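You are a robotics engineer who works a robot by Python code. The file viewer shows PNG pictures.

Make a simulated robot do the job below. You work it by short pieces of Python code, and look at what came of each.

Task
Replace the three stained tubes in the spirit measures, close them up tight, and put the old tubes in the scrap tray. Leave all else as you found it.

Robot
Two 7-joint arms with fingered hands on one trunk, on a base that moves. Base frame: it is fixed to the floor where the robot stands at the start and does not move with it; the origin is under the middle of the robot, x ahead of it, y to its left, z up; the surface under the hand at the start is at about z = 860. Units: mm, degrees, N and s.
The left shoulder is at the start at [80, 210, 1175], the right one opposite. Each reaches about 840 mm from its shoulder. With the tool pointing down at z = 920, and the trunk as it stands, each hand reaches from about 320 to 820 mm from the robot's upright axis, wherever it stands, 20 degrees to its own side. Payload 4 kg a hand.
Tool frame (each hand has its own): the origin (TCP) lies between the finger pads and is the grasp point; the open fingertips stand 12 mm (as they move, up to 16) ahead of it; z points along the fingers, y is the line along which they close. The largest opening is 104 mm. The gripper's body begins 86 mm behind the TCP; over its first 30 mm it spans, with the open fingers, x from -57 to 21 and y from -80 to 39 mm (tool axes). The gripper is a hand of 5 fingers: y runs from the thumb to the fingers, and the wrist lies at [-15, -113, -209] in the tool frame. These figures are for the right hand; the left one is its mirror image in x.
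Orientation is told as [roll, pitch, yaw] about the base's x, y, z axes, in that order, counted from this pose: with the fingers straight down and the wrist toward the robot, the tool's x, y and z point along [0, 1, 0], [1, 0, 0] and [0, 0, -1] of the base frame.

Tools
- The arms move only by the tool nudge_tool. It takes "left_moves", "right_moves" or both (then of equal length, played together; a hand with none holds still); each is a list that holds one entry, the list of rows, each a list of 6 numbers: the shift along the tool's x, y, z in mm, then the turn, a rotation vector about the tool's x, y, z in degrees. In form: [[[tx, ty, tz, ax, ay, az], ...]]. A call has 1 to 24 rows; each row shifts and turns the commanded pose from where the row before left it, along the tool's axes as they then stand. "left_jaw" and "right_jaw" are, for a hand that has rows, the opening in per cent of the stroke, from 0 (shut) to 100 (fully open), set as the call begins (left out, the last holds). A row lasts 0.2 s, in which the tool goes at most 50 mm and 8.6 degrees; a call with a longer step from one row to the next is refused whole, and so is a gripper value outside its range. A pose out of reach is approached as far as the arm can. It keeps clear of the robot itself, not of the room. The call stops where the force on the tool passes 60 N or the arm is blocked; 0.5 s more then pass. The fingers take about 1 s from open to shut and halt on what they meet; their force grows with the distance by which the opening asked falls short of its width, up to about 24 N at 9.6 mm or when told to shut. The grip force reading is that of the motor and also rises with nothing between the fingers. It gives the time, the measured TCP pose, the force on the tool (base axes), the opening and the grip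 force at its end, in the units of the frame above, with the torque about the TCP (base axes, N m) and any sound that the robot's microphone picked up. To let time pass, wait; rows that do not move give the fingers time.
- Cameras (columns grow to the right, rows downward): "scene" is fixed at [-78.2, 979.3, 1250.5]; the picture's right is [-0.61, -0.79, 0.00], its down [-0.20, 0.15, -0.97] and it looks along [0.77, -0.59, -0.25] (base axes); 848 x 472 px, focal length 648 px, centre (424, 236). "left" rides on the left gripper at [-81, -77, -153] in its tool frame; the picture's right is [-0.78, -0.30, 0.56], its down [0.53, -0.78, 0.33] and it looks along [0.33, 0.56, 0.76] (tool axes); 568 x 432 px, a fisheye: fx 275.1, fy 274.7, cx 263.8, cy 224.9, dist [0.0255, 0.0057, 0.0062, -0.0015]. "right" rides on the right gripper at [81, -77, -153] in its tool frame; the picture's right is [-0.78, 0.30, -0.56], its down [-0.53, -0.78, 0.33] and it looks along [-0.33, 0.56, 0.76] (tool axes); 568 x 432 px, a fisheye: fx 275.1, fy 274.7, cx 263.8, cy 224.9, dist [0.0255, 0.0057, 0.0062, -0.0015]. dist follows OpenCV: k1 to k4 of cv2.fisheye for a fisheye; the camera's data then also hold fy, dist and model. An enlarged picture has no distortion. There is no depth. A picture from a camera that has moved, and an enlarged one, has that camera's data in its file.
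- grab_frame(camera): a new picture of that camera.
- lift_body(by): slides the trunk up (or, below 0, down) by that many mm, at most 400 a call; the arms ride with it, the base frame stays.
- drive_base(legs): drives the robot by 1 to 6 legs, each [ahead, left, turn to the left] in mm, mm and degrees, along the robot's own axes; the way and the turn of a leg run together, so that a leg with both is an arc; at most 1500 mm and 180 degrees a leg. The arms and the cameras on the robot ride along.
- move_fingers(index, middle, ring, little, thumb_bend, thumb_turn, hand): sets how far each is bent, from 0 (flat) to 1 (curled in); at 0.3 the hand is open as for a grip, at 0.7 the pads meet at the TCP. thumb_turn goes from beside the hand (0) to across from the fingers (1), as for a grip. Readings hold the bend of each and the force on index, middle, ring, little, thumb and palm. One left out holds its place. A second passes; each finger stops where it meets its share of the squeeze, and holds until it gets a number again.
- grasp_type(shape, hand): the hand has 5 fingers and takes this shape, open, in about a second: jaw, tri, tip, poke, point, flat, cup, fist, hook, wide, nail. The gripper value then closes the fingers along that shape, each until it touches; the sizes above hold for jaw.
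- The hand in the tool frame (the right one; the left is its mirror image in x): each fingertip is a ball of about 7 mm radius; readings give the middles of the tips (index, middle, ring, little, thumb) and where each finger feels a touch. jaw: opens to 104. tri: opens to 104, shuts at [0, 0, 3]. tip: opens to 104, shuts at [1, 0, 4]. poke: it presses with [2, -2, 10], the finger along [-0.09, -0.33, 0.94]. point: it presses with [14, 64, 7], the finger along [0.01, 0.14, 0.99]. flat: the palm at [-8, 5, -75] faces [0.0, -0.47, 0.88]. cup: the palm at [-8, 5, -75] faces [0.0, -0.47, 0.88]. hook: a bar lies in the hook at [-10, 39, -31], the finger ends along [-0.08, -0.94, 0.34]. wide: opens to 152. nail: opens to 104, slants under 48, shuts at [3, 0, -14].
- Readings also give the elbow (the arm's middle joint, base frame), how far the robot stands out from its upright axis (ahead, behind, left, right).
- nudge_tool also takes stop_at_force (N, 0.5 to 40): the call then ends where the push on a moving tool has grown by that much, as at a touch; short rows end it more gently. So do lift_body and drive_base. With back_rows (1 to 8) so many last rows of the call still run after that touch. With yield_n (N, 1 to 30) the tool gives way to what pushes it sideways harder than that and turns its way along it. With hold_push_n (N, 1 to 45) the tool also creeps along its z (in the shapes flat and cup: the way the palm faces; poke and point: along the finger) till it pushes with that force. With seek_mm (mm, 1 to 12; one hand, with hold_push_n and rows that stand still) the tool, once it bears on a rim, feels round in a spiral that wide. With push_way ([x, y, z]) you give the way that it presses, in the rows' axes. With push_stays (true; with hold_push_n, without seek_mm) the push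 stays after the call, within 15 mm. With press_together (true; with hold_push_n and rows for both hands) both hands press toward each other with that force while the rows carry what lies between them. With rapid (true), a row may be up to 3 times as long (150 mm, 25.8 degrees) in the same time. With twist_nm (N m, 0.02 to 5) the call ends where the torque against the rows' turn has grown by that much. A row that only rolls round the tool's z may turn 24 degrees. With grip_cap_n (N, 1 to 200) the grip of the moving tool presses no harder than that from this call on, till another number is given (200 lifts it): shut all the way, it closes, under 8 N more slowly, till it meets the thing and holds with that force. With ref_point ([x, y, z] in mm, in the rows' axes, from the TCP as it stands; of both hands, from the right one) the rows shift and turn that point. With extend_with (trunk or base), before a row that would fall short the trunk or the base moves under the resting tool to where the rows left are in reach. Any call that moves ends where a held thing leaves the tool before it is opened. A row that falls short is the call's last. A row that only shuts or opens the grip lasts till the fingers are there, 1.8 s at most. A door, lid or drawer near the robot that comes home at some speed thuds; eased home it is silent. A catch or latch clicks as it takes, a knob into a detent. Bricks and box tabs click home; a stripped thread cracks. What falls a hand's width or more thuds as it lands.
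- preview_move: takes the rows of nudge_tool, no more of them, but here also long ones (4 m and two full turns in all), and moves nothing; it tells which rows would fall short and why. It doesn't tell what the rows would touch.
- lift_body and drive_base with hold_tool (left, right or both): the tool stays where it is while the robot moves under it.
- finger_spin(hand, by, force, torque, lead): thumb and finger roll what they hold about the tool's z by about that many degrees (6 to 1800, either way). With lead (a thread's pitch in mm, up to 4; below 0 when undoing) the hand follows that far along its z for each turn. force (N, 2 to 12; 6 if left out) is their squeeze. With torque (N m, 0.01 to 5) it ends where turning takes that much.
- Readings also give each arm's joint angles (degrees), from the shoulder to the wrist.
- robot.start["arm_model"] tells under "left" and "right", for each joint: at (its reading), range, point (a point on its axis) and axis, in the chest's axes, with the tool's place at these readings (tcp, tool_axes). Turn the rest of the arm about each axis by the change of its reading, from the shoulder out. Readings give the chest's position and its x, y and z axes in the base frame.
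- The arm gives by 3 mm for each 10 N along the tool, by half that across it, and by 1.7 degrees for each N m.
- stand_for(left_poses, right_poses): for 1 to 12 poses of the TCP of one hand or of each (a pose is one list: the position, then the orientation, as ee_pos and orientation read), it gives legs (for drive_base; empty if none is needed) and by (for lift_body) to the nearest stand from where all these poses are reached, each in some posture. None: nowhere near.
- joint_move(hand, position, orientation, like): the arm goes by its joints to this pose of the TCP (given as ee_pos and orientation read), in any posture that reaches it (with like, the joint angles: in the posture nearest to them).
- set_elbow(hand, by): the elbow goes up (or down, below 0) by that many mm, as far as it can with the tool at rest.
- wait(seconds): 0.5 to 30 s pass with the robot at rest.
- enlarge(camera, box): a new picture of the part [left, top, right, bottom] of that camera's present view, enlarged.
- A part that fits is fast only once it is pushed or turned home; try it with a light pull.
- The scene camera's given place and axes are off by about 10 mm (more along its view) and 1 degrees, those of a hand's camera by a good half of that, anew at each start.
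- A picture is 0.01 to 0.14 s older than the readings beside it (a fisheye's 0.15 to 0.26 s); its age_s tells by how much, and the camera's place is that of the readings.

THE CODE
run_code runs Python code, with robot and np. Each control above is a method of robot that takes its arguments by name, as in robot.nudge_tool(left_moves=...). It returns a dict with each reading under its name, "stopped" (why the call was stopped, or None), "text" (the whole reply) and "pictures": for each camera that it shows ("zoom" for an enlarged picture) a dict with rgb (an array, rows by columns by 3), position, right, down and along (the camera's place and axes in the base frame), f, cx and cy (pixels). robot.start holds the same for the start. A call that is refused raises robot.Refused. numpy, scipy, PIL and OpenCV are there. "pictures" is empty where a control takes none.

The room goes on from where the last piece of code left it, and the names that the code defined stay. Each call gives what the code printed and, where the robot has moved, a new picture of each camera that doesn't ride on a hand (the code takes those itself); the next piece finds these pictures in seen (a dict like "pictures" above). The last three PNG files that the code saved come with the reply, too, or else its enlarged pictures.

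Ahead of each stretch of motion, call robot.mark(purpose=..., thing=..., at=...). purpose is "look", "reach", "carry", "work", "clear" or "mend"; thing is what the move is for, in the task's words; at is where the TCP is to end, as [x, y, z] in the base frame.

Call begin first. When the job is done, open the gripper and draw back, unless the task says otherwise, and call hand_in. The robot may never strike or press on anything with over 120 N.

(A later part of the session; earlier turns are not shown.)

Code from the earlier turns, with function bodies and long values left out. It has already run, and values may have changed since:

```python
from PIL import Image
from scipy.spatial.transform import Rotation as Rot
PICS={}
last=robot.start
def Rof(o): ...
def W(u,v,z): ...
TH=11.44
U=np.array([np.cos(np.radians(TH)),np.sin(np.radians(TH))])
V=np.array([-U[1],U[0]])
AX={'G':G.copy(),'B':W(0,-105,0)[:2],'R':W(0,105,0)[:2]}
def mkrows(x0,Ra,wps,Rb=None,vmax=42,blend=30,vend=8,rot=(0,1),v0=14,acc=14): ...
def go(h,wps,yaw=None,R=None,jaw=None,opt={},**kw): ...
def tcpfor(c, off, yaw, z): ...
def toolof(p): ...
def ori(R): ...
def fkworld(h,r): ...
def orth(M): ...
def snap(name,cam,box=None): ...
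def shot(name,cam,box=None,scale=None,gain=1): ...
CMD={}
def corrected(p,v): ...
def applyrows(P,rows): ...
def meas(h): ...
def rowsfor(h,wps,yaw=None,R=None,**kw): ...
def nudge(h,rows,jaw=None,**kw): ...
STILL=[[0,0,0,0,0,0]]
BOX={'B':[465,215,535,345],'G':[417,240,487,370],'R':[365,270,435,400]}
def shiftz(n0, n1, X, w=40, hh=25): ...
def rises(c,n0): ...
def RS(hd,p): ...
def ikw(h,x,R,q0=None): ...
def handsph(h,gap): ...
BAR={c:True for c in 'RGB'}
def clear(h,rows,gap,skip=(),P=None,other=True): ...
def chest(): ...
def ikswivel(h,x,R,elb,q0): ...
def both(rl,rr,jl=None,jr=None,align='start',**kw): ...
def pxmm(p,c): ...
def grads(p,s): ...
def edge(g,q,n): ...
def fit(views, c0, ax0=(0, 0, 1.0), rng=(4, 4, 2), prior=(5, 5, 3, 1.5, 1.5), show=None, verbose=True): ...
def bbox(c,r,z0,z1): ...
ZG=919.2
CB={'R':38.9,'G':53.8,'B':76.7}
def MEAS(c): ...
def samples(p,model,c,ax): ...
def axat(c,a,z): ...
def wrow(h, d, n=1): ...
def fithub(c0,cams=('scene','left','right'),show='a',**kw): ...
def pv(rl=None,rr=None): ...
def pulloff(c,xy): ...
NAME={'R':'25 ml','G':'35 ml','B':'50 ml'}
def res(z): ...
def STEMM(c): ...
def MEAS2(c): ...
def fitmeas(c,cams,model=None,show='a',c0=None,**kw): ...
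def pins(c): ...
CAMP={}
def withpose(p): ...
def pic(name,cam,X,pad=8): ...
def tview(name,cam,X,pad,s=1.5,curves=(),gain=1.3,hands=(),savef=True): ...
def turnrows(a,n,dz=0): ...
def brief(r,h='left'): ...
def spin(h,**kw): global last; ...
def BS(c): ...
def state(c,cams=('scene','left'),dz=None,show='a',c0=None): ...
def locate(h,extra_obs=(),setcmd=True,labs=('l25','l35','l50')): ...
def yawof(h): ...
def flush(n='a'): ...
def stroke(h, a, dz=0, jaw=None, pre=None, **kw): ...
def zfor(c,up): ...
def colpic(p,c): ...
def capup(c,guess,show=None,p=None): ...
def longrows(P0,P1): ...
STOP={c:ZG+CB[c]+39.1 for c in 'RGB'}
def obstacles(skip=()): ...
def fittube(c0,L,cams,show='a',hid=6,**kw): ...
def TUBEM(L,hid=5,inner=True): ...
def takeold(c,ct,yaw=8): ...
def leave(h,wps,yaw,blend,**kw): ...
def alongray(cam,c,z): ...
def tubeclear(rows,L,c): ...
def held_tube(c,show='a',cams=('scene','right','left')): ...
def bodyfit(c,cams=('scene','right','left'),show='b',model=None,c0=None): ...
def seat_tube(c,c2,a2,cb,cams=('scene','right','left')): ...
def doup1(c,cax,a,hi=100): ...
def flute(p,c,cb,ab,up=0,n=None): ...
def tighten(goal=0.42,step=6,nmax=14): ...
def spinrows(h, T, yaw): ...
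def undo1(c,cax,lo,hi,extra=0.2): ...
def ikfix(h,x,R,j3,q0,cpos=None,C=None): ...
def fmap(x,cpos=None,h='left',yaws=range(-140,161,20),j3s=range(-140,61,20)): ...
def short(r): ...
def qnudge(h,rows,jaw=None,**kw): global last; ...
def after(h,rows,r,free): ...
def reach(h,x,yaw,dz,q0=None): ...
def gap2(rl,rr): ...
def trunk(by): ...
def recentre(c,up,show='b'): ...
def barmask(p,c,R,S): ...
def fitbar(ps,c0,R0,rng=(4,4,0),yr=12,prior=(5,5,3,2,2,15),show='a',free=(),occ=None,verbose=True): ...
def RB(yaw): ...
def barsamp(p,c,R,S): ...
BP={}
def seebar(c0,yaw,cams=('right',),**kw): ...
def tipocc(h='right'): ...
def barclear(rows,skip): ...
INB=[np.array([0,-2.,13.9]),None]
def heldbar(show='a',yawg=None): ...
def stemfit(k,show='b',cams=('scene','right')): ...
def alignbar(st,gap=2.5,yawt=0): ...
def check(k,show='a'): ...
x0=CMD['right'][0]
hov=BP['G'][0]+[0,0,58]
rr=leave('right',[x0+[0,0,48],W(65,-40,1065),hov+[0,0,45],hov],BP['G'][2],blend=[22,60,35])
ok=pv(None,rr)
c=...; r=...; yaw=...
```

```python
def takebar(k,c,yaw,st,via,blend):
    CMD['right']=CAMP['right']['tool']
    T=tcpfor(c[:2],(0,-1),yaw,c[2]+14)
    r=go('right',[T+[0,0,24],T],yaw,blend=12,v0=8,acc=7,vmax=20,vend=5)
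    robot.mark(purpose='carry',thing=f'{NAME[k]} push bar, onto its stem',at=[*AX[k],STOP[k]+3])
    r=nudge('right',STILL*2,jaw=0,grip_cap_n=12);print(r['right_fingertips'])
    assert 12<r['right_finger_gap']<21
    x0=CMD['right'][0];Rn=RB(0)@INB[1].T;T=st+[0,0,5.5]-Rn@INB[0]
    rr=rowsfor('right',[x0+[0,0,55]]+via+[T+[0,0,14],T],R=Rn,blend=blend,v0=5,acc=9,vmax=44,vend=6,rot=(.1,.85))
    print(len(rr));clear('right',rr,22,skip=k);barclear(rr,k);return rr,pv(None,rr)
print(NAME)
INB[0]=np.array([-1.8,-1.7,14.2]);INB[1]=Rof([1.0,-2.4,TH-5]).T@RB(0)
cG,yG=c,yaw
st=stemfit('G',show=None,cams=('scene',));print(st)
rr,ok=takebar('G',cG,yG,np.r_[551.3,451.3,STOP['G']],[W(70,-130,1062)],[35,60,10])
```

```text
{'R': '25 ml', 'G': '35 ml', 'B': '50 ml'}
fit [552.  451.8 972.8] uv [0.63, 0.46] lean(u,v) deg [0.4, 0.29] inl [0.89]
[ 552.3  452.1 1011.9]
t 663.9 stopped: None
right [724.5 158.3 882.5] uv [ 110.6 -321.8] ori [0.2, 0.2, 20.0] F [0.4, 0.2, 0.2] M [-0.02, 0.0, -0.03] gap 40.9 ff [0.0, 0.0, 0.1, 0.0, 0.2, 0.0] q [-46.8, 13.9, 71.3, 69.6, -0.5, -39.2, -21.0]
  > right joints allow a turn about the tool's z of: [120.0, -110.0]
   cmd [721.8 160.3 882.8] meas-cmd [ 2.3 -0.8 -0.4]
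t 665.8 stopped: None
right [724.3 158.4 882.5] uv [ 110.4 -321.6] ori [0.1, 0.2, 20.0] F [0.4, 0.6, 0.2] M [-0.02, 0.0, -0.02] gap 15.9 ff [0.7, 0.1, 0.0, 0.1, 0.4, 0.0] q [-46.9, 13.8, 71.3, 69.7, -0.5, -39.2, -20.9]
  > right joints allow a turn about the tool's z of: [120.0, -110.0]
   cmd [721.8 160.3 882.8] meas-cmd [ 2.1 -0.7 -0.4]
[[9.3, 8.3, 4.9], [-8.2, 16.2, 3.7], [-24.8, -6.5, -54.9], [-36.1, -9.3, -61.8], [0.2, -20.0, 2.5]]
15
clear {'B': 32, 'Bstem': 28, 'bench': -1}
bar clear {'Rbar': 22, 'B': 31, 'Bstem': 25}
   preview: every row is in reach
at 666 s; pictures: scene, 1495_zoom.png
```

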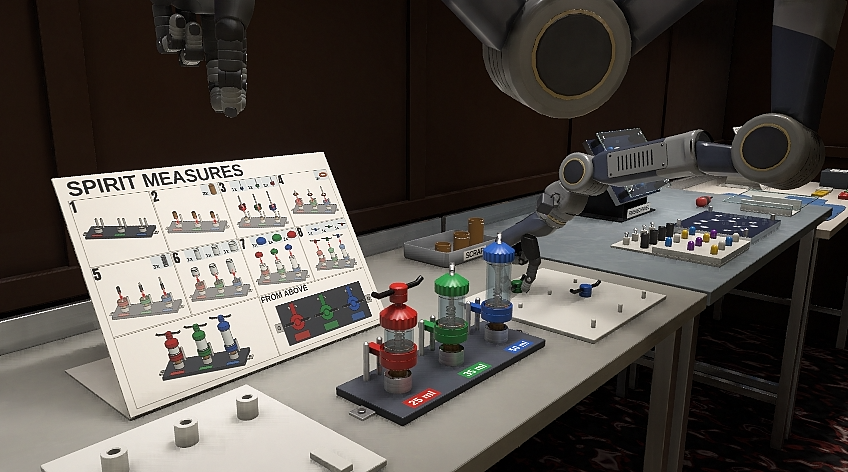

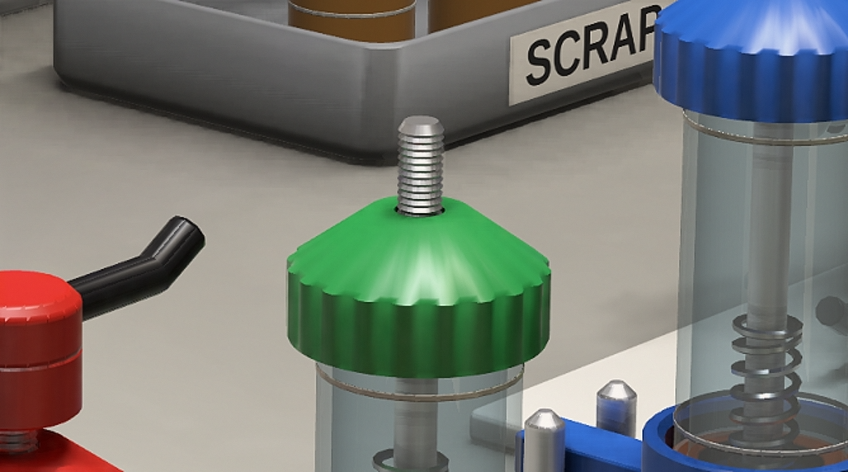

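```python
locate('right')
c,R,yaw,S=seebar(cG,yG,rng=(5,5,0),yr=12,prior=(5,5,.4,2.5,2.5,15),occ=tipocc())
xt,Rt=CAMP['right']['tool'];print('hub in tool',Rt.T@(c-xt));print(last['right_touch'],last['right_finger_force'])
p=pic('z','scene',bbox(cG,45,866,910),0);Image.fromarray((255*(p['rgb']/255.)**.75).astype(np.uint8)).save('b.png')
```

```text
locate right no labels [723.9 159.6 881.8]
bar [721.8 157.8 868.9] uv [107.81, -321.75] yaw 9.6 lean(u,v) [0.5, -0.6] inl [0.52] {}
hub in tool [-1.1 -2.6 12.9]
[[5.3, 5.7, 4.3], None, None, None, [-0.8, -13.2, 2.8]] 5.5
at 666 s; pictures: a.png, b.png
```

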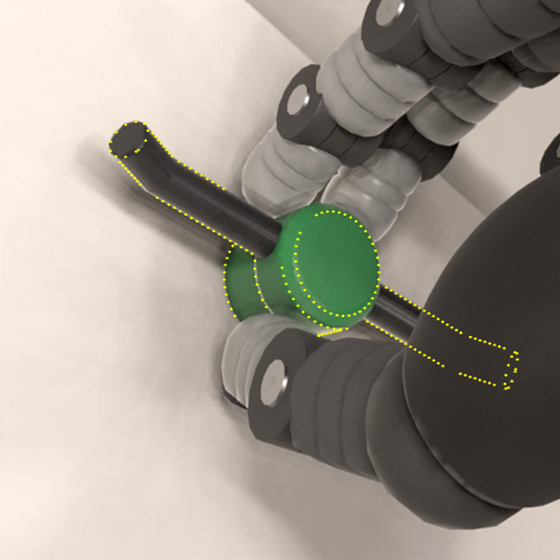

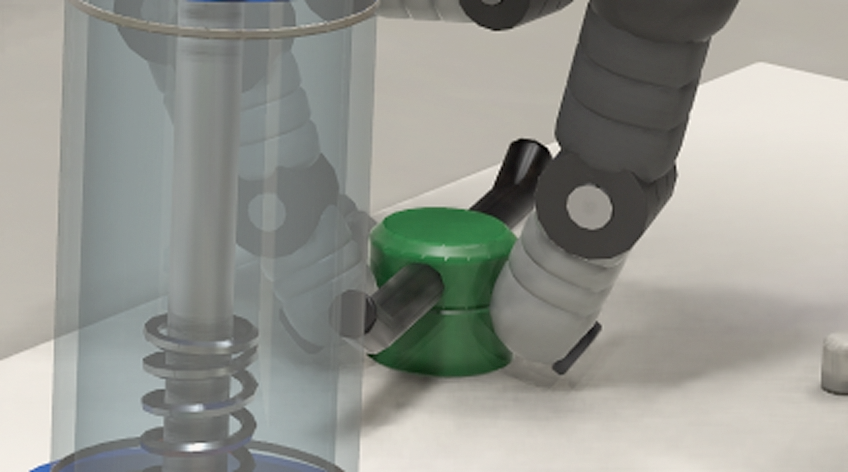

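```python
r=nudge('right',STILL*2,jaw=0,grip_cap_n=12);print(r['right_fingertips'],r['right_touch'],r['right_finger_force'])
locate('right')
c,R,yaw,S=seebar(c,yaw,rng=(3,3,0),yr=12,prior=(5,5,.8,4,4,15),occ=tipocc())
xt,Rt=CAMP['right']['tool'];print('hub in tool',Rt.T@(c-xt))
```

```text
t 666.7 stopped: None
right [724.2 158.3 882.5] uv [ 110.3 -321.7] ori [0.1, 0.2, 20.0] F [-0.6, -0.3, -0.7] M [0.04, 0.0, 0.0] gap 15.1 ff [3.2, 3.9, 0.0, 0.0, 6.3, 0.0] q [-46.9, 13.8, 71.3, 69.7, -0.5, -39.2, -20.9]
  > right joints allow a turn about the tool's z of: [120.0, -110.0]
   cmd [721.8 160.3 882.8] meas-cmd [ 2.  -0.8 -0.4]
[[8.4, 7.7, 3.2], [-9.0, 13.5, 3.0], [-24.9, -7.4, -63.7], [-36.7, -7.7, -68.3], [0.3, -17.7, 1.6]] [[4.2, 6.3, 2.5], [-7.4, 9.2, 2.8], None, None, [-0.9, -11.2, 2.0]] 8.4
locate right no labels [723.9 159.5 881.7]
bar [722.1 156.  869.5] uv [107.79, -323.57] yaw 12.8 lean(u,v) [2.5, -0.9] inl [0.44] {}
hub in tool [-2.8 -2.8 12.2]
at 667 s; pictures: scene, a.png
```

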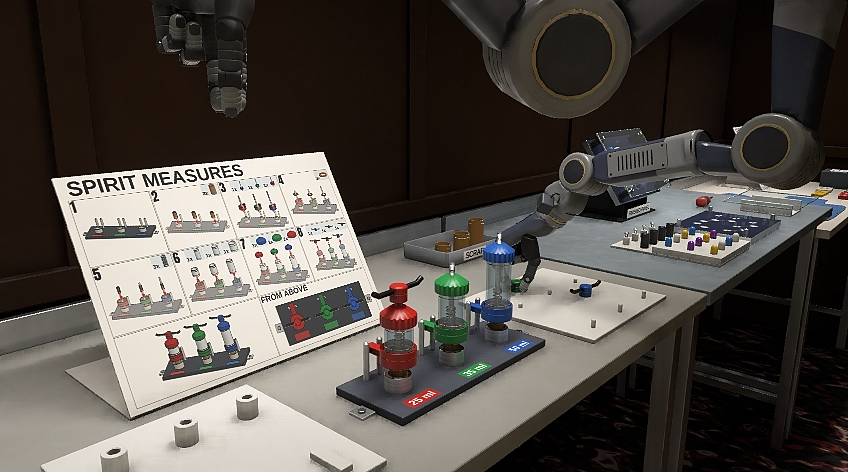

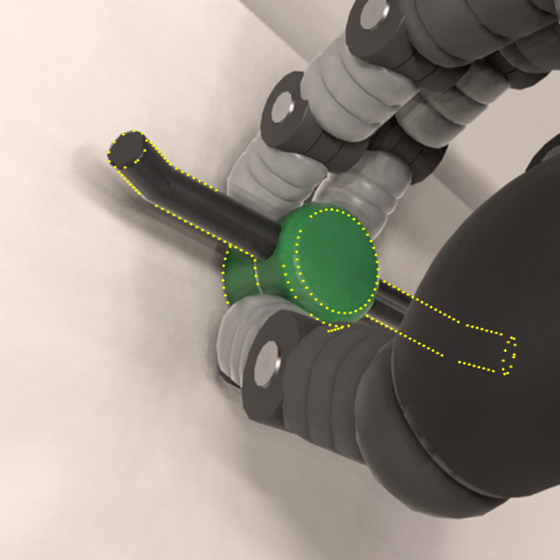

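```python
INB[0]=Rt.T@(c-xt)+[0,0,.8];INB[1]=Rt.T@R
st=np.r_[551.6,451.5,STOP['G']]
x0=CMD['right'][0];Rn=RB(0)@INB[1].T;T=st+[0,0,5.5]-Rn@INB[0]
rr=rowsfor('right',[x0+[0,0,55],W(72,-130,1068),T+[0,0,16],T],R=Rn,blend=[35,60,10],v0=5,acc=9,vmax=44,vend=6,rot=(.1,.85))
clear('right',rr,22,skip='G');barclear(rr,'G');assert pv(None,rr)
r=nudge('right',rr+STILL*2);print(r['right_fingertips'])
locate('right');c,R,yaw=heldbar();st=stemfit('G');print('stem top',st,'hub-stem',c-st)
```

```text
clear {'B': 36, 'Bstem': 31, 'bench': -1}
bar clear {'Rbar': 18, 'B': 35, 'Bstem': 29}
   preview: every row is in reach
t 671.2 stopped: None
right [ 553.9  454.4 1030.3] uv [3.  2.6] ori [-1.4, -1.8, 7.7] F [-0.7, 0.1, 0.0] M [0.0, -0.01, -0.01] gap 13.9 ff [0.6, 5.9, 0.1, 0.0, 6.0, 0.0] q [-80.4, 41.3, 58.6, 66.8, -65.5, -66.9, 53.6]
  > right joints allow a turn about the tool's z of: [60.0, -170.0]
   cmd [ 553.5  454.8 1030.7] meas-cmd [-0.   0.8 -0.4]
[[7.4, 6.2, 3.0], [-9.0, 13.5, 3.0], [-24.7, -3.5, -65.4], [-36.7, -5.1, -72.1], [0.0, -16.1, 2.5]]
locate right ['l25', 'l35', 'l50'] rms 0.03 corr [-0.98, 1.45, -0.86, -0.05, -0.01, 0.11] sd [0.38, 0.25, 0.24] true [ 553.2  455.1 1028.9] uv [2.4 3.4] ori [-1.5 -1.8  7.7] minus cmd [-0.3  0.3 -1.8]
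bar [ 552.8  448.2 1015.9] uv [0.64, -3.22] yaw 5.1 lean(u,v) [-0.9, -1.0] inl [0.4, 0.2] {}
   hub in tool [-6.4 -1.7 13.1]
fit [551.6 452.2 972.9] uv [0.29, 0.85] lean(u,v) deg [0.75, 0.15] inl [0.9, 0.78]
stem top [ 552.1  452.4 1012. ] hub-stem [ 0.7 -4.1  3.9]
at 671 s; pictures: scene, a.png, b.png
```

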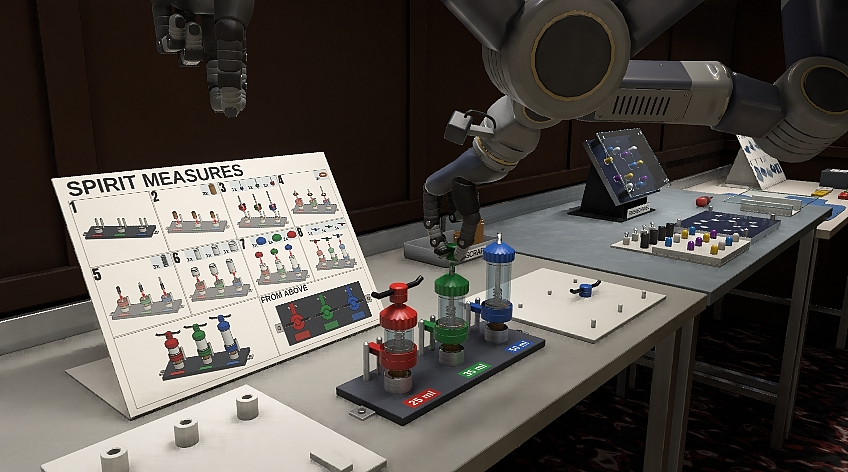

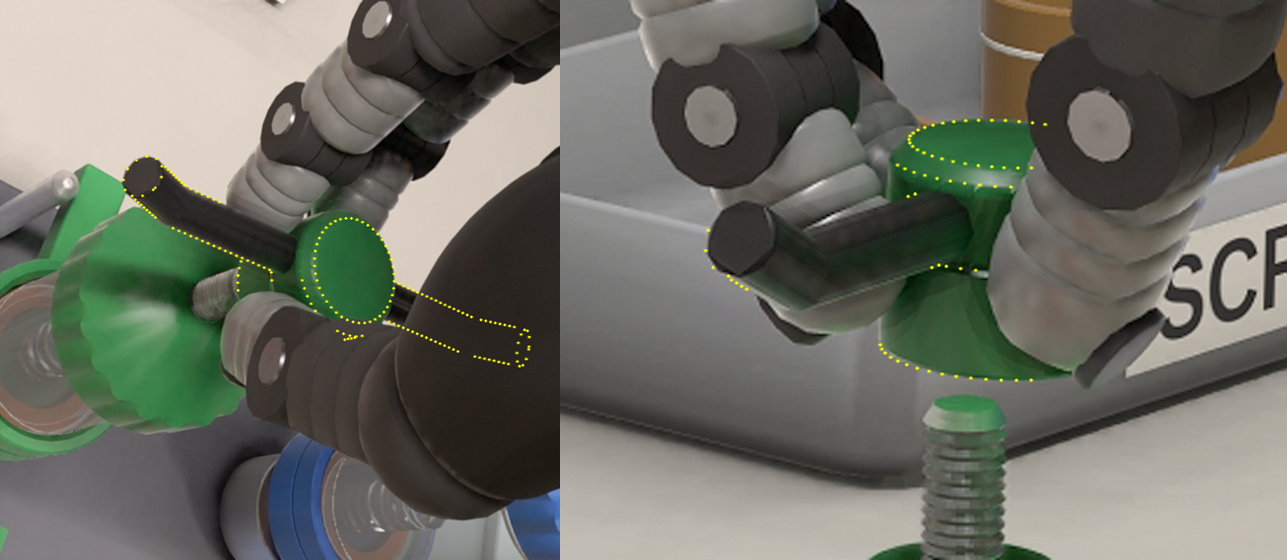

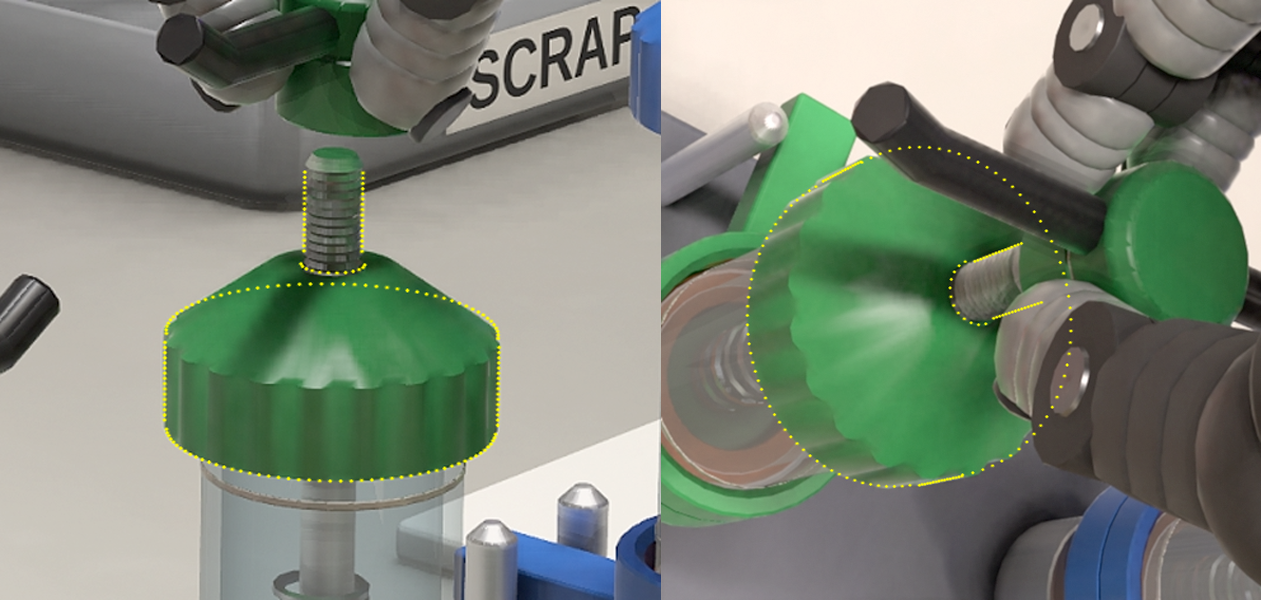

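```python
st=np.array([551.8,452.2,1012.0])
r=alignbar(st,gap=2);print(r['right_fingertips'])
locate('right');c,R,yaw=heldbar();st2=stemfit('G',show=None);print('stem top',st2,'hub-stem',c-st2)
```

```text
align [ 4.2  0.2  1.9  1.  -1.2  5. ] 3
   preview: every row is in reach
t 672.4 stopped: None
right [ 553.2  457.9 1027.5] uv [3.  6.2] ori [-2.0, -1.1, 2.5] F [-0.3, 0.1, 0.3] M [0.01, -0.02, 0.0] gap 14.9 ff [0.3, 3.7, 0.1, 0.0, 3.6, 0.0] q [-78.5, 44.7, 59.1, 61.7, -70.7, -69.0, 59.8]
  > right joints allow a turn about the tool's z of: [50.0, -160.0]
   cmd [ 553.   459.2 1026.9] meas-cmd [-0.4 -0.2  0.2]
[[7.4, 6.2, 3.0], [-8.6, 13.8, 3.2], [-24.9, -4.4, -64.9], [-36.7, -5.1, -72.1], [0.0, -17.1, 3.6]]
locate right ['l25', 'l35', 'l50'] rms 0.03 corr [-1.47, -0.08, 0.77, -0.15, -0.02, -0.01] sd [0.38, 0.24, 0.26] true [ 553.2  458.4 1027.9] uv [3.  6.7] ori [-2.2 -1.2  2.4] minus cmd [ 0.2 -0.8  1. ]
bar [ 552.5  451.6 1014.4] uv [1.04, 0.09] yaw -0.7 lean(u,v) [-0.5, -1.3] inl [0.41, 0.19] {}
   hub in tool [-6.3 -1.2 13.7]
fit [551.6 452.1 973. ] uv [0.24, 0.81] lean(u,v) deg [0.55, 0.25] inl [0.87, 0.67]
stem top [ 551.9  452.4 1012.1] hub-stem [ 0.6 -0.8  2.3]
at 672 s; pictures: scene, a.png
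```

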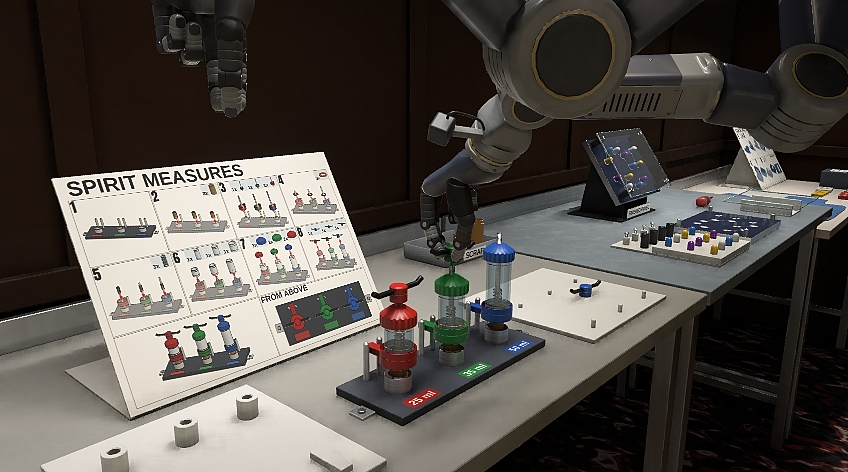

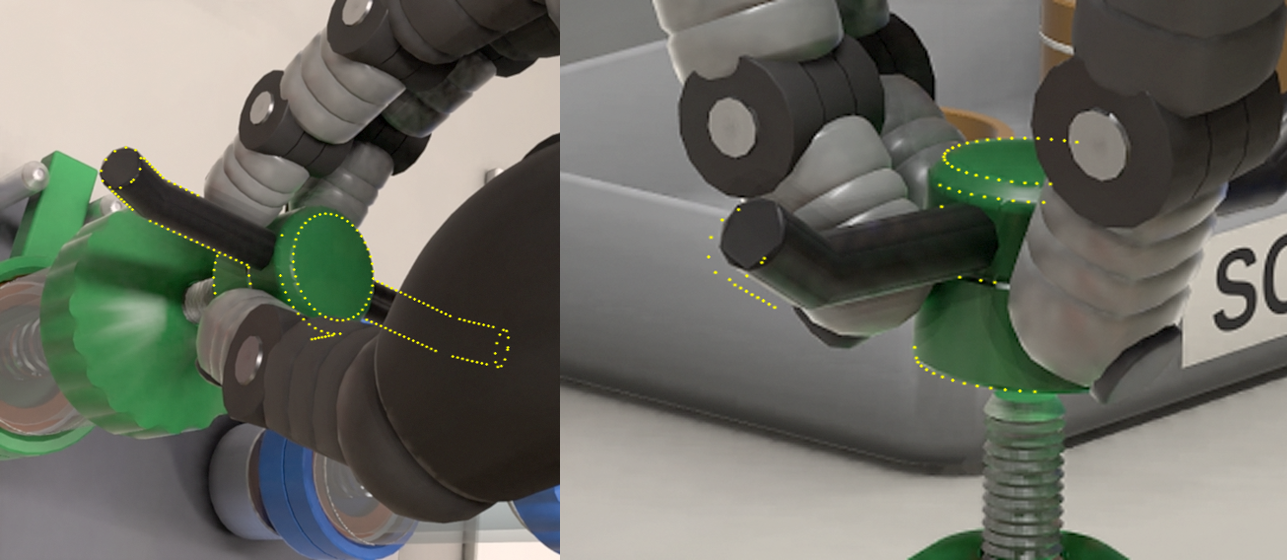

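```python
def tipocc(h='right',which=(4,)):
    xt,Rt=CAMP[h]['tool'];O=[]
    for i in which:
        t=np.array(last[h+'_fingertips'][i]);s=1 if i<4 else -1
        for k in range(5):O.append((xt+Rt@(t+k*np.array([0,s*4.5,-6])),8+k*.6))
    return O
R0=Rot.from_rotvec(np.radians(np.r_[U*1.8,0]+np.r_[V*-1.0,0])).as_matrix()@R
ps=[PICS['bright'],PICS['bscene']]
c,R,yaw,S=fitbar(ps,c,R0,rng=(1.5,1.5,1.5),yr=3,prior=(4,4,4,6,6,15),occ=tipocc(),show='a')
print(c-st2)
```

```text
bar [ 552.7  451.8 1014.2] uv [1.25, 0.25] yaw 0.3 lean(u,v) [-1.8, -3.2] inl [0.49, 0.41] {}
[ 0.8 -0.6  2.2]
at 672 s; pictures: a.png
```

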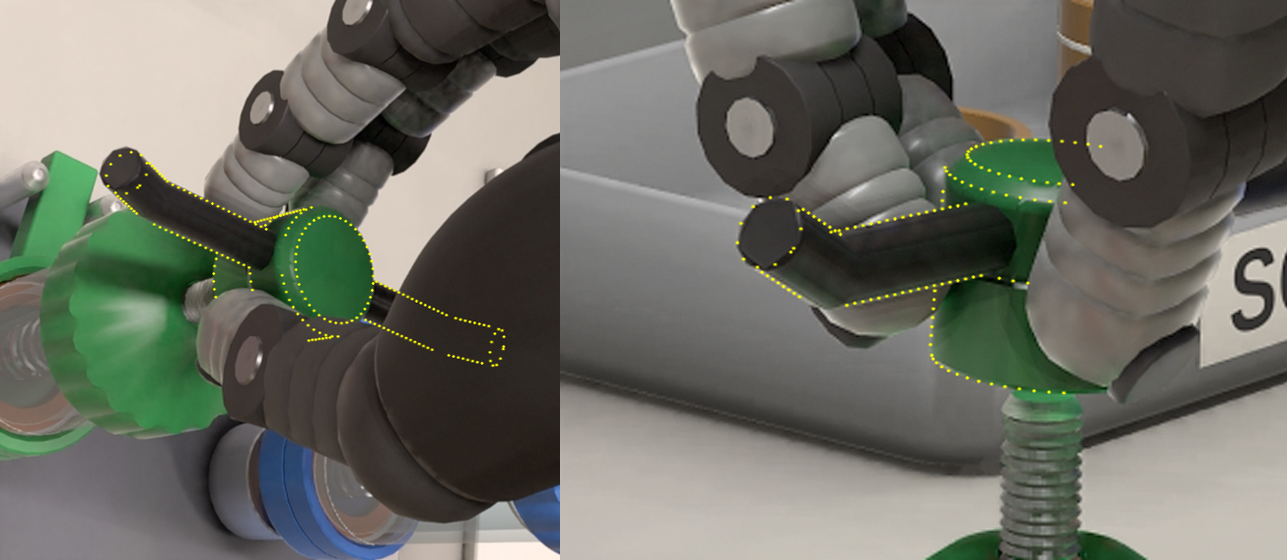

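```python
def pressbar(k,c,R,st,gap=1.8):
    xt,Rt=CAMP['right']['tool'];INB[0]=Rt.T@(c-xt);INB[1]=Rt.T@R
    Rn=RB(0)@INB[1].T;T=st+[0,0,gap]-Rn@INB[0]
    r0=mkrows(CMD['right'][0],CMD['right'][1],[T],Rn,v0=4,vend=4,acc=4);print('align',np.round(r0,1))
    t=(Rn.T@[0,0,-(gap+10.4+3)/8]).round(3).tolist();rows=r0+[[*t,0,0,0]]*8
    assert pv(None,rows)
    robot.mark(purpose='work',thing=f'push bar of the {NAME[k]} measure, press onto the stem',at=(T-[0,0,gap+10.4]).tolist())
    r=nudge('right',rows,stop_at_force=6);print(r['right_fingertips']);return r
def stemfit(k,show='b',cams=('scene','right'),dz=0):
    X=bbox(AX[k],25,ZG+CB[k]-5,STOP[k]+3)
    m=[('cyl',22.55,1,12),('circ',22.3,0,'front'),('circ',22.4,13.6,'back'),('circ',4.3,23.2,'front'),('cyl',3.9,25,36)]
    cc,ac=fit([(pic('s'+q,q,X),m) for q in cams],[*AX[k],ZG+CB[k]+dz],rng=(4,4,1+dz),prior=(4,4,1+dz,.6,.6),show=show)
    return cc+ac*39.1
def check(k,show='a',dz=0):
    locate('right');c,R,yaw=heldbar(show);st=stemfit(k,show=None,dz=dz)
    print('depth on stem',round(st[2]-c[2],2),'(seated 10.4)  side',np.round((c-st)[:2],1),'measure lift',round(st[2]-STOP[k],2));return c,R,yaw,st
r=pressbar('G',c,R,np.array([551.8,452.3,1012.0]))
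c,R,yaw,st=check('G')
```

```text
align [[ 1.4 -0.6  0.8  1.2 -3.4  0.1]]
   preview: every row is in reach
t 674.7 stopped: None
right [ 554.2  458.4 1013.4] uv [4.1 6.4] ori [-5.7, 0.2, 2.2] F [-1.2, -0.5, 1.8] M [0.02, -0.01, 0.02] gap 13.7 ff [1.3, 5.3, 0.0, 0.0, 5.9, 0.0] q [-75.0, 46.6, 57.8, 54.9, -73.0, -70.3, 61.4]
  > right joints allow a turn about the tool's z of: [40.0, -150.0]
  > heard: snap
   cmd [ 552.6  459.8 1011.8] meas-cmd [ 1.  -0.6  1.5]
[[8.1, 5.1, 3.1], [-9.4, 13.7, 3.0], [-24.9, -4.4, -64.9], [-37.3, -5.0, -70.0], [0.3, -16.1, 3.3]]
locate right ['l25', 'l35', 'l50'] rms 0.02 corr [-1.88, -1.03, -0.23, -0.08, 0.01, 0.08] sd [0.34, 0.21, 0.26] true [ 552.4  459.5 1013.8] uv [2.6 7.9] ori [-177.6   -2.  -167.1] minus cmd [-0.1 -0.3  2. ]
bar [ 551.1  452.3 1001.7] uv [-0.24, 1.12] yaw 0.4 lean(u,v) [0.5, 0.4] inl [0.52, 0.41] {}
   hub in tool [-5.9 -1.6 12.7]
fit [550.9 452.6 972.8] uv [-0.3, 1.37] lean(u,v) deg [0.31, -0.48] inl [0.81, 0.61]
depth on stem 10.22 (seated 10.4)  side [-0.2  0. ] measure lift -0.16
at 675 s; pictures: scene, a.png
```

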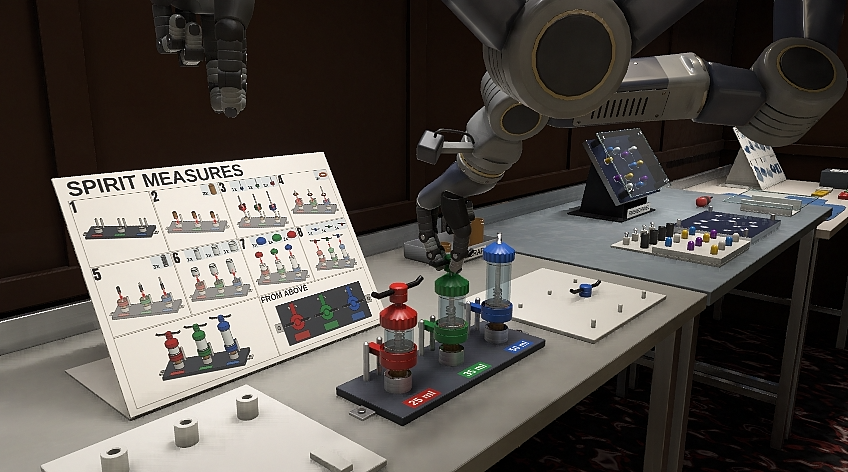

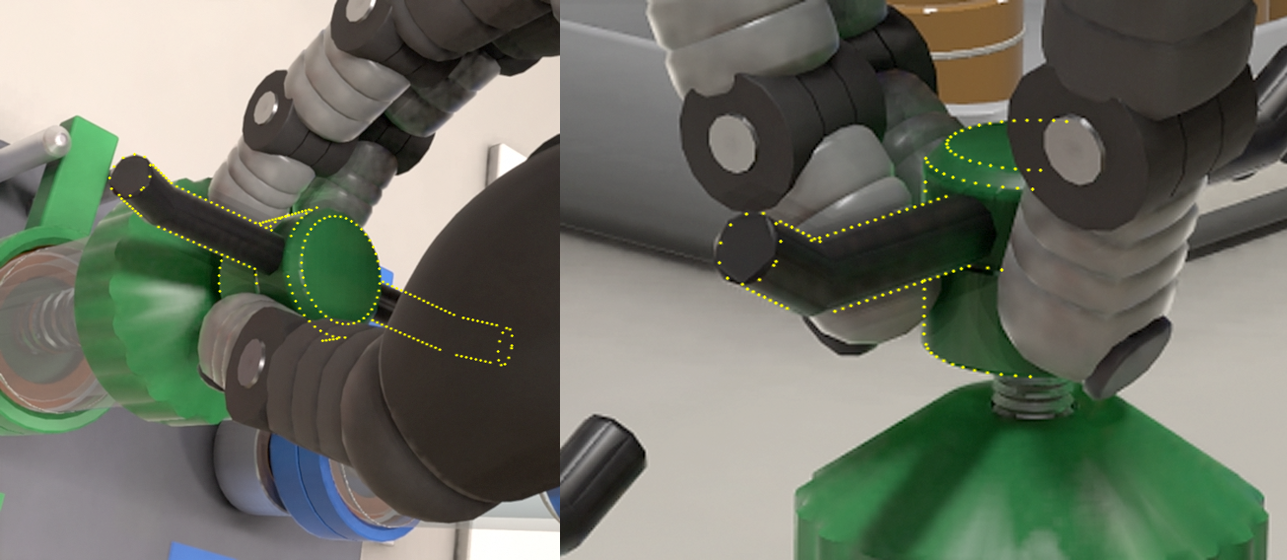

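```python
R0=np.array([[0,1,0],[1,0,0],[0,0,-1.]]).T
print(ori(CMD['right'][1]),last['right_orientation'],np.degrees(Rot.from_matrix(meas('right')[1]@CMD['right'][1].T).magnitude()))
assert np.degrees(Rot.from_matrix(meas('right')[1]@CMD['right'][1].T).magnitude())<1
r=nudge('right',wrow('right',[0,0,5.5],3)+STILL*2)
c,R,yaw,st=check('G',dz=2)
```

```text
[-5.8  0.1  2.2] [-5.7, 0.2, 2.2] 0.14237199602770503
t 675.9 stopped: None
right [ 552.9  457.2 1016.2] uv [2.6 5.5] ori [-5.8, 0.1, 2.3] F [0.3, -0.4, -1.2] M [0.0, 0.04, -0.02] gap 15.0 ff [1.2, 4.8, 0.1, 0.0, 5.9, 0.0] q [-75.2, 46.6, 57.8, 55.5, -72.8, -70.6, 60.9]
  > right joints allow a turn about the tool's z of: [40.0, -150.0]
   cmd [ 552.4  459.5 1019.3] meas-cmd [-0.7 -1.8 -3.1]
locate right ['l25', 'l35', 'l50'] rms 0.02 corr [-0.9, 0.73, -0.41, -0.05, -0.04, 0.09] sd [0.35, 0.21, 0.26] true [ 552.9  459.2 1016. ] uv [3.  7.4] ori [-5.9  0.2  2.2] minus cmd [ 0.5 -0.3 -3.3]
bar [ 550.9  451.7 1003.7] uv [-0.49, 0.5] yaw -0.2 lean(u,v) [1.6, -0.0] inl [0.5, 0.44] {}
   hub in tool [-6.1 -2.3 13. ]
fit [550.7 452.2 975.2] uv [-0.57, 1.03] lean(u,v) deg [0.46, -0.11] inl [0.77, 0.6]
depth on stem 10.59 (seated 10.4)  side [-0.1 -0.5] measure lift 2.24
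at 676 s; pictures: scene, a.png
```

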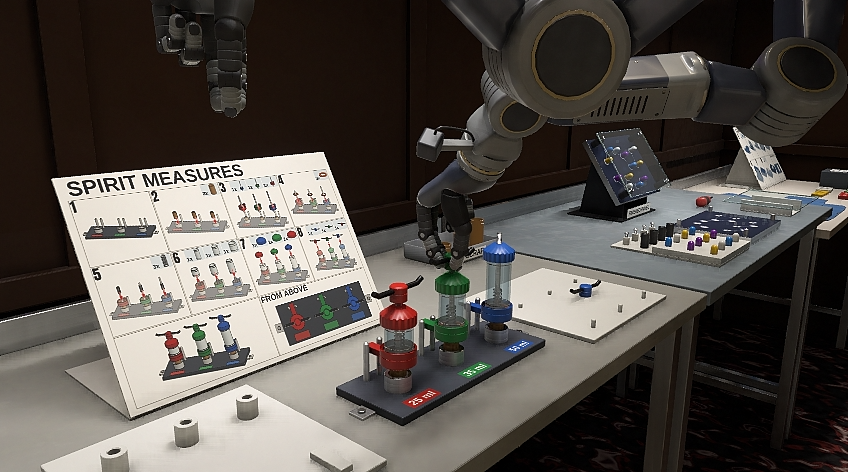

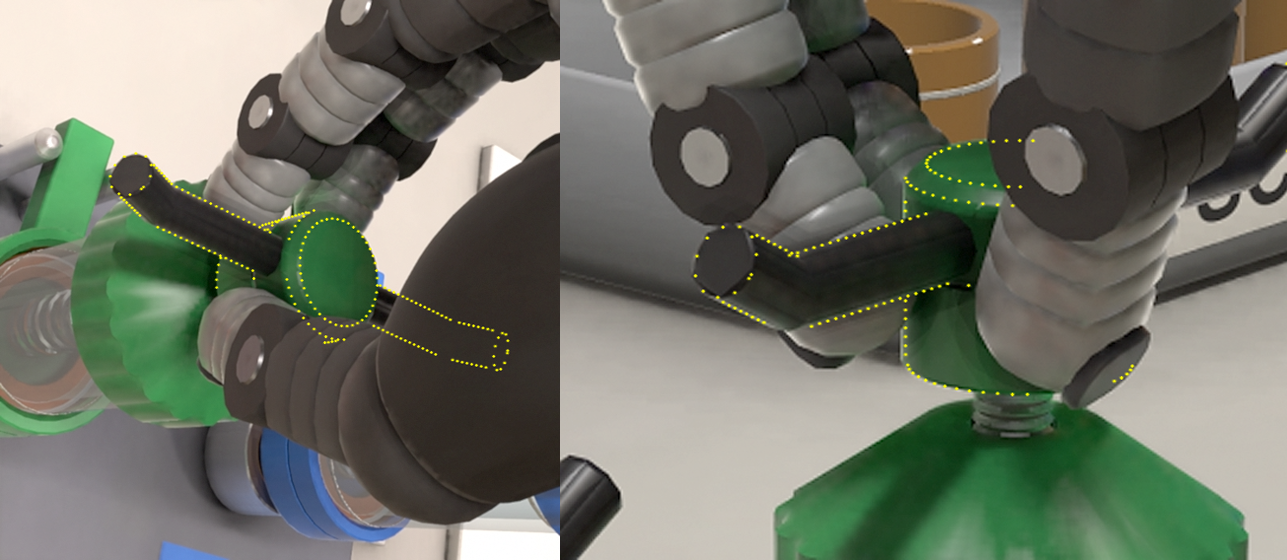

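```python
r=nudge('right',wrow('right',[0,0,-3.5],2)+STILL);BAR['G']=True
x0=CMD['right'][0];hov=BP['B'][0]+[0,0,58]
robot.mark(purpose='reach',thing='blue push bar',at=(BP['B'][0]+[0,0,14]).tolist())
rr=STILL+leave('right',[x0+[0,0,50],W(12,-110,1090),W(6,-310,1030),hov+[0,0,25],hov],BP['B'][2],blend=[22,50,50,20])
print(len(rr));clear('right',rr,40,skip='G');ok=pv(None,rr)
if ok:
    r=nudge('right',rr,jaw=38)
    locate('right');c,R,yaw,S=seebar(BP['B'][0],BP['B'][2],cams=('right','scene'),rng=(6,6,0),yr=4.5,prior=(5,5,.4,.3,.3,15),show=None)
    c,R,yaw,S=seebar(c,yaw,rng=(3,3,0),yr=3,prior=(5,5,.4,.3,.3,15))
    shot('g1','scene',BOX['G'],1)
```

```text
t 676.6 stopped: None
right [ 554.2  458.5 1013.3] uv [4.1 6.5] ori [-5.7, 0.1, 2.3] F [-0.2, 0.3, -0.5] M [-0.02, -0.01, 0.0] gap 15.0 ff [1.1, 4.9, 0.1, 0.0, 5.9, 0.0] q [-75.1, 46.4, 57.8, 55.3, -72.8, -70.4, 61.1]
  > right joints allow a turn about the tool's z of: [40.0, -150.0]
   cmd [ 552.9  459.2 1012.5] meas-cmd [0.4 0.2 0.7]
19
clear {'Rbar': 40, 'Bstem': 38, 'bench': 38}
   preview: every row is in reach
t 681.8 stopped: None
right [632.   75.2 927.3] uv [   3.2 -384.6] ori [0.2, -0.3, 3.9] F [-0.6, -0.2, -0.3] M [0.0, 0.01, 0.02] gap 38.2 ff [0.1, 0.0, 0.1, 0.0, 0.0, 0.0] q [-88.9, 31.4, 136.7, 97.6, -0.1, -41.8, -35.4]
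  > right joints allow a turn about the tool's z of: [40.0, -110.0]
   cmd [632.   73.9 926.8] meas-cmd [-0.9  2.1  0.4]
locate right no labels [631.4  75.4 927.3]
bar [631.6  73.8 869.2] uv [2.54, -385.9] yaw -7.4 lean(u,v) [-0.0, -0.0] inl [0.68, 0.84] {}
bar [631.6  75.5 869.2] uv [2.9, -384.2] yaw -7.2 lean(u,v) [-0.1, -0.8] inl [0.8] {}
at 682 s; pictures: scene, a.png, g1.png
```

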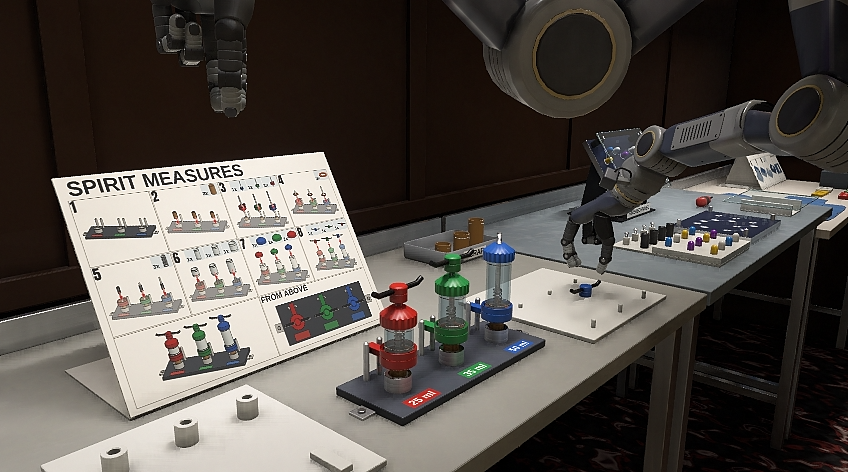

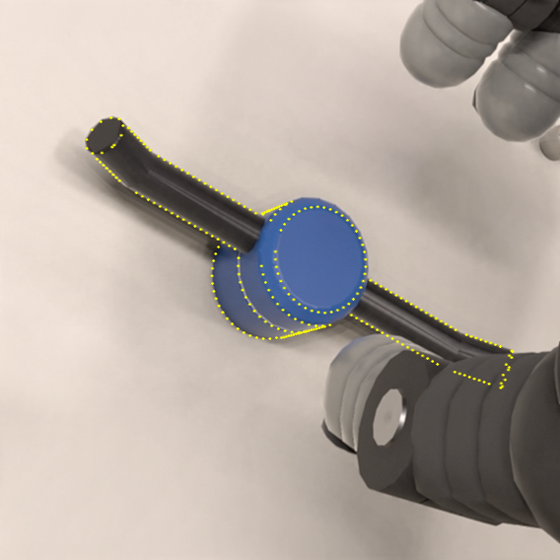

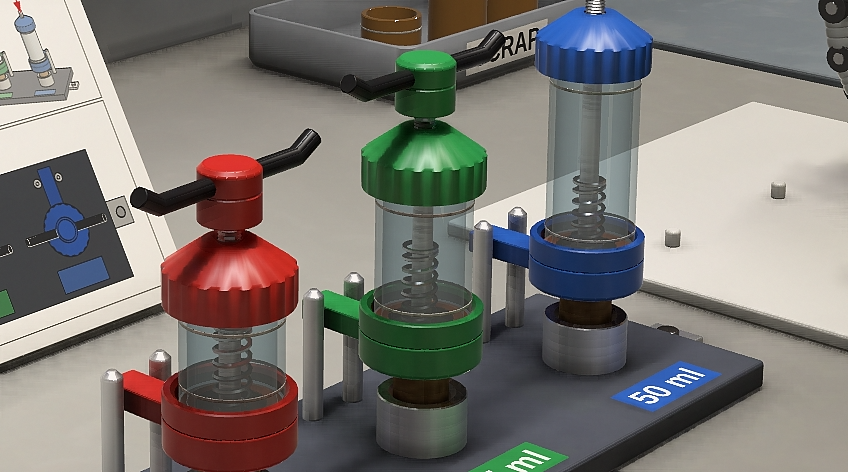

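```python
CMD['right']=CAMP['right']['tool'];cB,yB=c,yaw
T=tcpfor(c[:2],(1.0,-1.2),yaw,c[2]+13.6)
rr=rowsfor('right',[T+[0,0,24],T],yaw,blend=12,v0=8,acc=7,vmax=20,vend=5);assert pv(None,rr)
r=nudge('right',rr)
robot.mark(purpose='carry',thing='blue push bar, onto the 50 ml measure',at=[*AX['B'],STOP['B']+3])
r=nudge('right',STILL*3,jaw=0,grip_cap_n=12);print(r['right_fingertips'],r['right_touch'])
locate('right')
c,R,yaw,S=seebar(c,yaw,rng=(4,4,0),yr=9,prior=(5,5,.8,4,4,15),occ=tipocc())
xt,Rt=CAMP['right']['tool'];print('hub in tool',Rt.T@(c-xt))
```

```text
preview: every row is in reach
t 683.2 stopped: None
right [634.   73.4 882. ] uv [   4.8 -386.7] ori [0.0, -0.1, 4.4] F [0.4, 0.8, 0.2] M [-0.02, -0.01, 0.02] gap 38.2 ff [0.0, 0.0, 0.0, 0.1, 0.1, 0.1] q [-88.5, 27.7, 137.1, 87.7, 3.0, -35.1, -37.0]
  > right joints allow a turn about the tool's z of: [40.0, -100.0]
   cmd [632.9  74.6 882.8] meas-cmd [ 0.3 -0.4 -0.9]
t 684.9 stopped: None
right [634.5  73.2 881.6] uv [   5.3 -387. ] ori [0.0, -0.1, 4.4] F [-0.1, 1.1, 0.3] M [0.04, -0.01, 0.01] gap 14.6 ff [4.1, 5.1, 0.0, 0.0, 9.0, 0.0] q [-88.3, 27.6, 136.9, 87.6, 3.0, -35.1, -36.9]
  > right joints allow a turn about the tool's z of: [40.0, -100.0]
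   cmd [632.9  74.6 882.8] meas-cmd [ 0.8 -0.6 -1.3]
[[9.5, 14.5, 5.0], [-9.0, 13.2, 3.7], [-25.2, -7.0, -59.8], [-36.1, -8.1, -65.6], [0.1, -15.2, 3.0]] [[6.1, 11.0, 3.3], [-5.8, 10.5, 3.0], None, None, [1.6, -9.7, 3.3]]
locate right no labels [633.7  74.  881.9]
bar [634.1  75.4 869.3] uv [5.32, -384.77] yaw -13.2 lean(u,v) [0.3, 0.3] inl [0.61] {}
hub in tool [ 1.4  0.5 12.6]
at 685 s; pictures: scene, a.png
```

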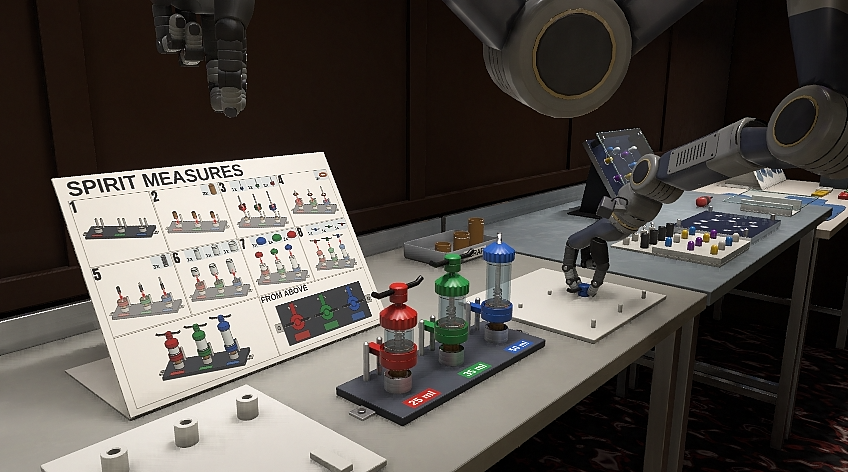

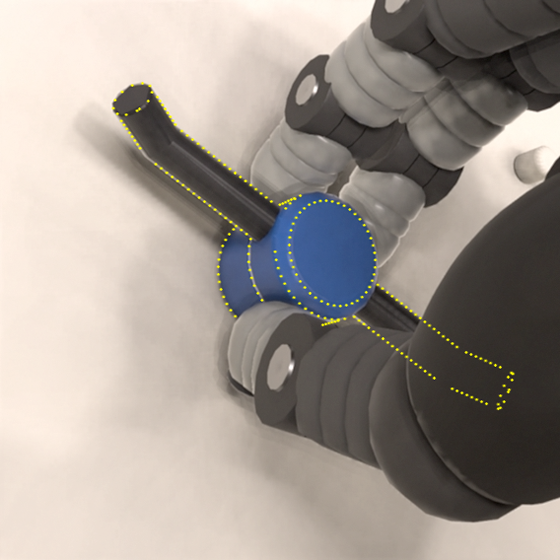

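```python
INB[0]=Rt.T@(c-xt)+[0,0,.4];INB[1]=Rt.T@R
st=stemfit('B',show=None,cams=('scene',));print(st)
st=np.r_[st[:2],STOP['B']]
x0=CMD['right'][0];Rn=RB(0)@INB[1].T;T=st+[0,0,5.5]-Rn@INB[0]
rr=rowsfor('right',[x0+[0,0,70],W(3,-215,1072),T+[0,0,18],T],R=Rn,blend=[40,55,12],v0=5,acc=9,vmax=44,vend=6,rot=(.1,.85))
clear('right',rr,22,skip='B');barclear(rr,'B');barclear(rr[:-4],());assert pv(None,rr)
r=nudge('right',rr+STILL*2);print(r['right_fingertips'])
locate('right');c,R,yaw=heldbar();st=stemfit('B');print('stem top',st,'hub-stem',c-st)
```

```text
fit [571.9 349.8 995.8] uv [-0.43, -103.45] lean(u,v) deg [0.39, -0.18] inl [0.86]
[ 572.2  349.8 1034.9]
clear {'bench': -1}
bar clear {'Gbar': 29}
bar clear {'Bstem': 32}
   preview: every row is in reach
t 688.6 stopped: None
right [ 573.9  347.  1050.9] uv [   1.  -106.6] ori [0.0, -0.1, 17.4] F [0.2, 0.4, 0.3] M [-0.03, 0.03, 0.03] gap 12.6 ff [5.7, 7.0, 0.0, 0.0, 11.0, 0.0] q [-91.9, 65.1, 108.6, 96.6, -59.2, -39.0, -4.6]
  > right joints allow a turn about the tool's z of: [150.0, -180.0]
   cmd [ 572.1  348.2 1053.5] meas-cmd [ 1.  -0.4 -2.7]
[[8.8, 13.8, 3.4], [-9.0, 13.2, 3.7], [-25.8, -4.6, -66.2], [-37.6, -5.0, -72.2], [-1.1, -14.5, 3.8]]
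locate right ['l25', 'l35', 'l50'] rms 0.01 corr [-0.85, 1.26, -0.04, 0.03, 0.0, 0.05] sd [0.44, 0.32, 0.29] true [ 573.8  348.7 1052.9] uv [   1.2 -105. ] ori [ 0.  -0.  17.4] minus cmd [ 1.7  0.5 -0.6]
bar [ 574.6  349.2 1039.1] uv [2.1, -104.64] yaw 2.0 lean(u,v) [-0.3, 1.8] inl [0.56, 0.57] {}
   hub in tool [ 0.2  0.9 13.9]
fit [572.2 349.4 995.7] uv [-0.18, -103.95] lean(u,v) deg [0.45, -0.05] inl [0.86, 0.81]
stem top [ 572.5  349.4 1034.8] hub-stem [ 2.1 -0.3  4.3]
at 689 s; pictures: scene, a.png, b.png
```

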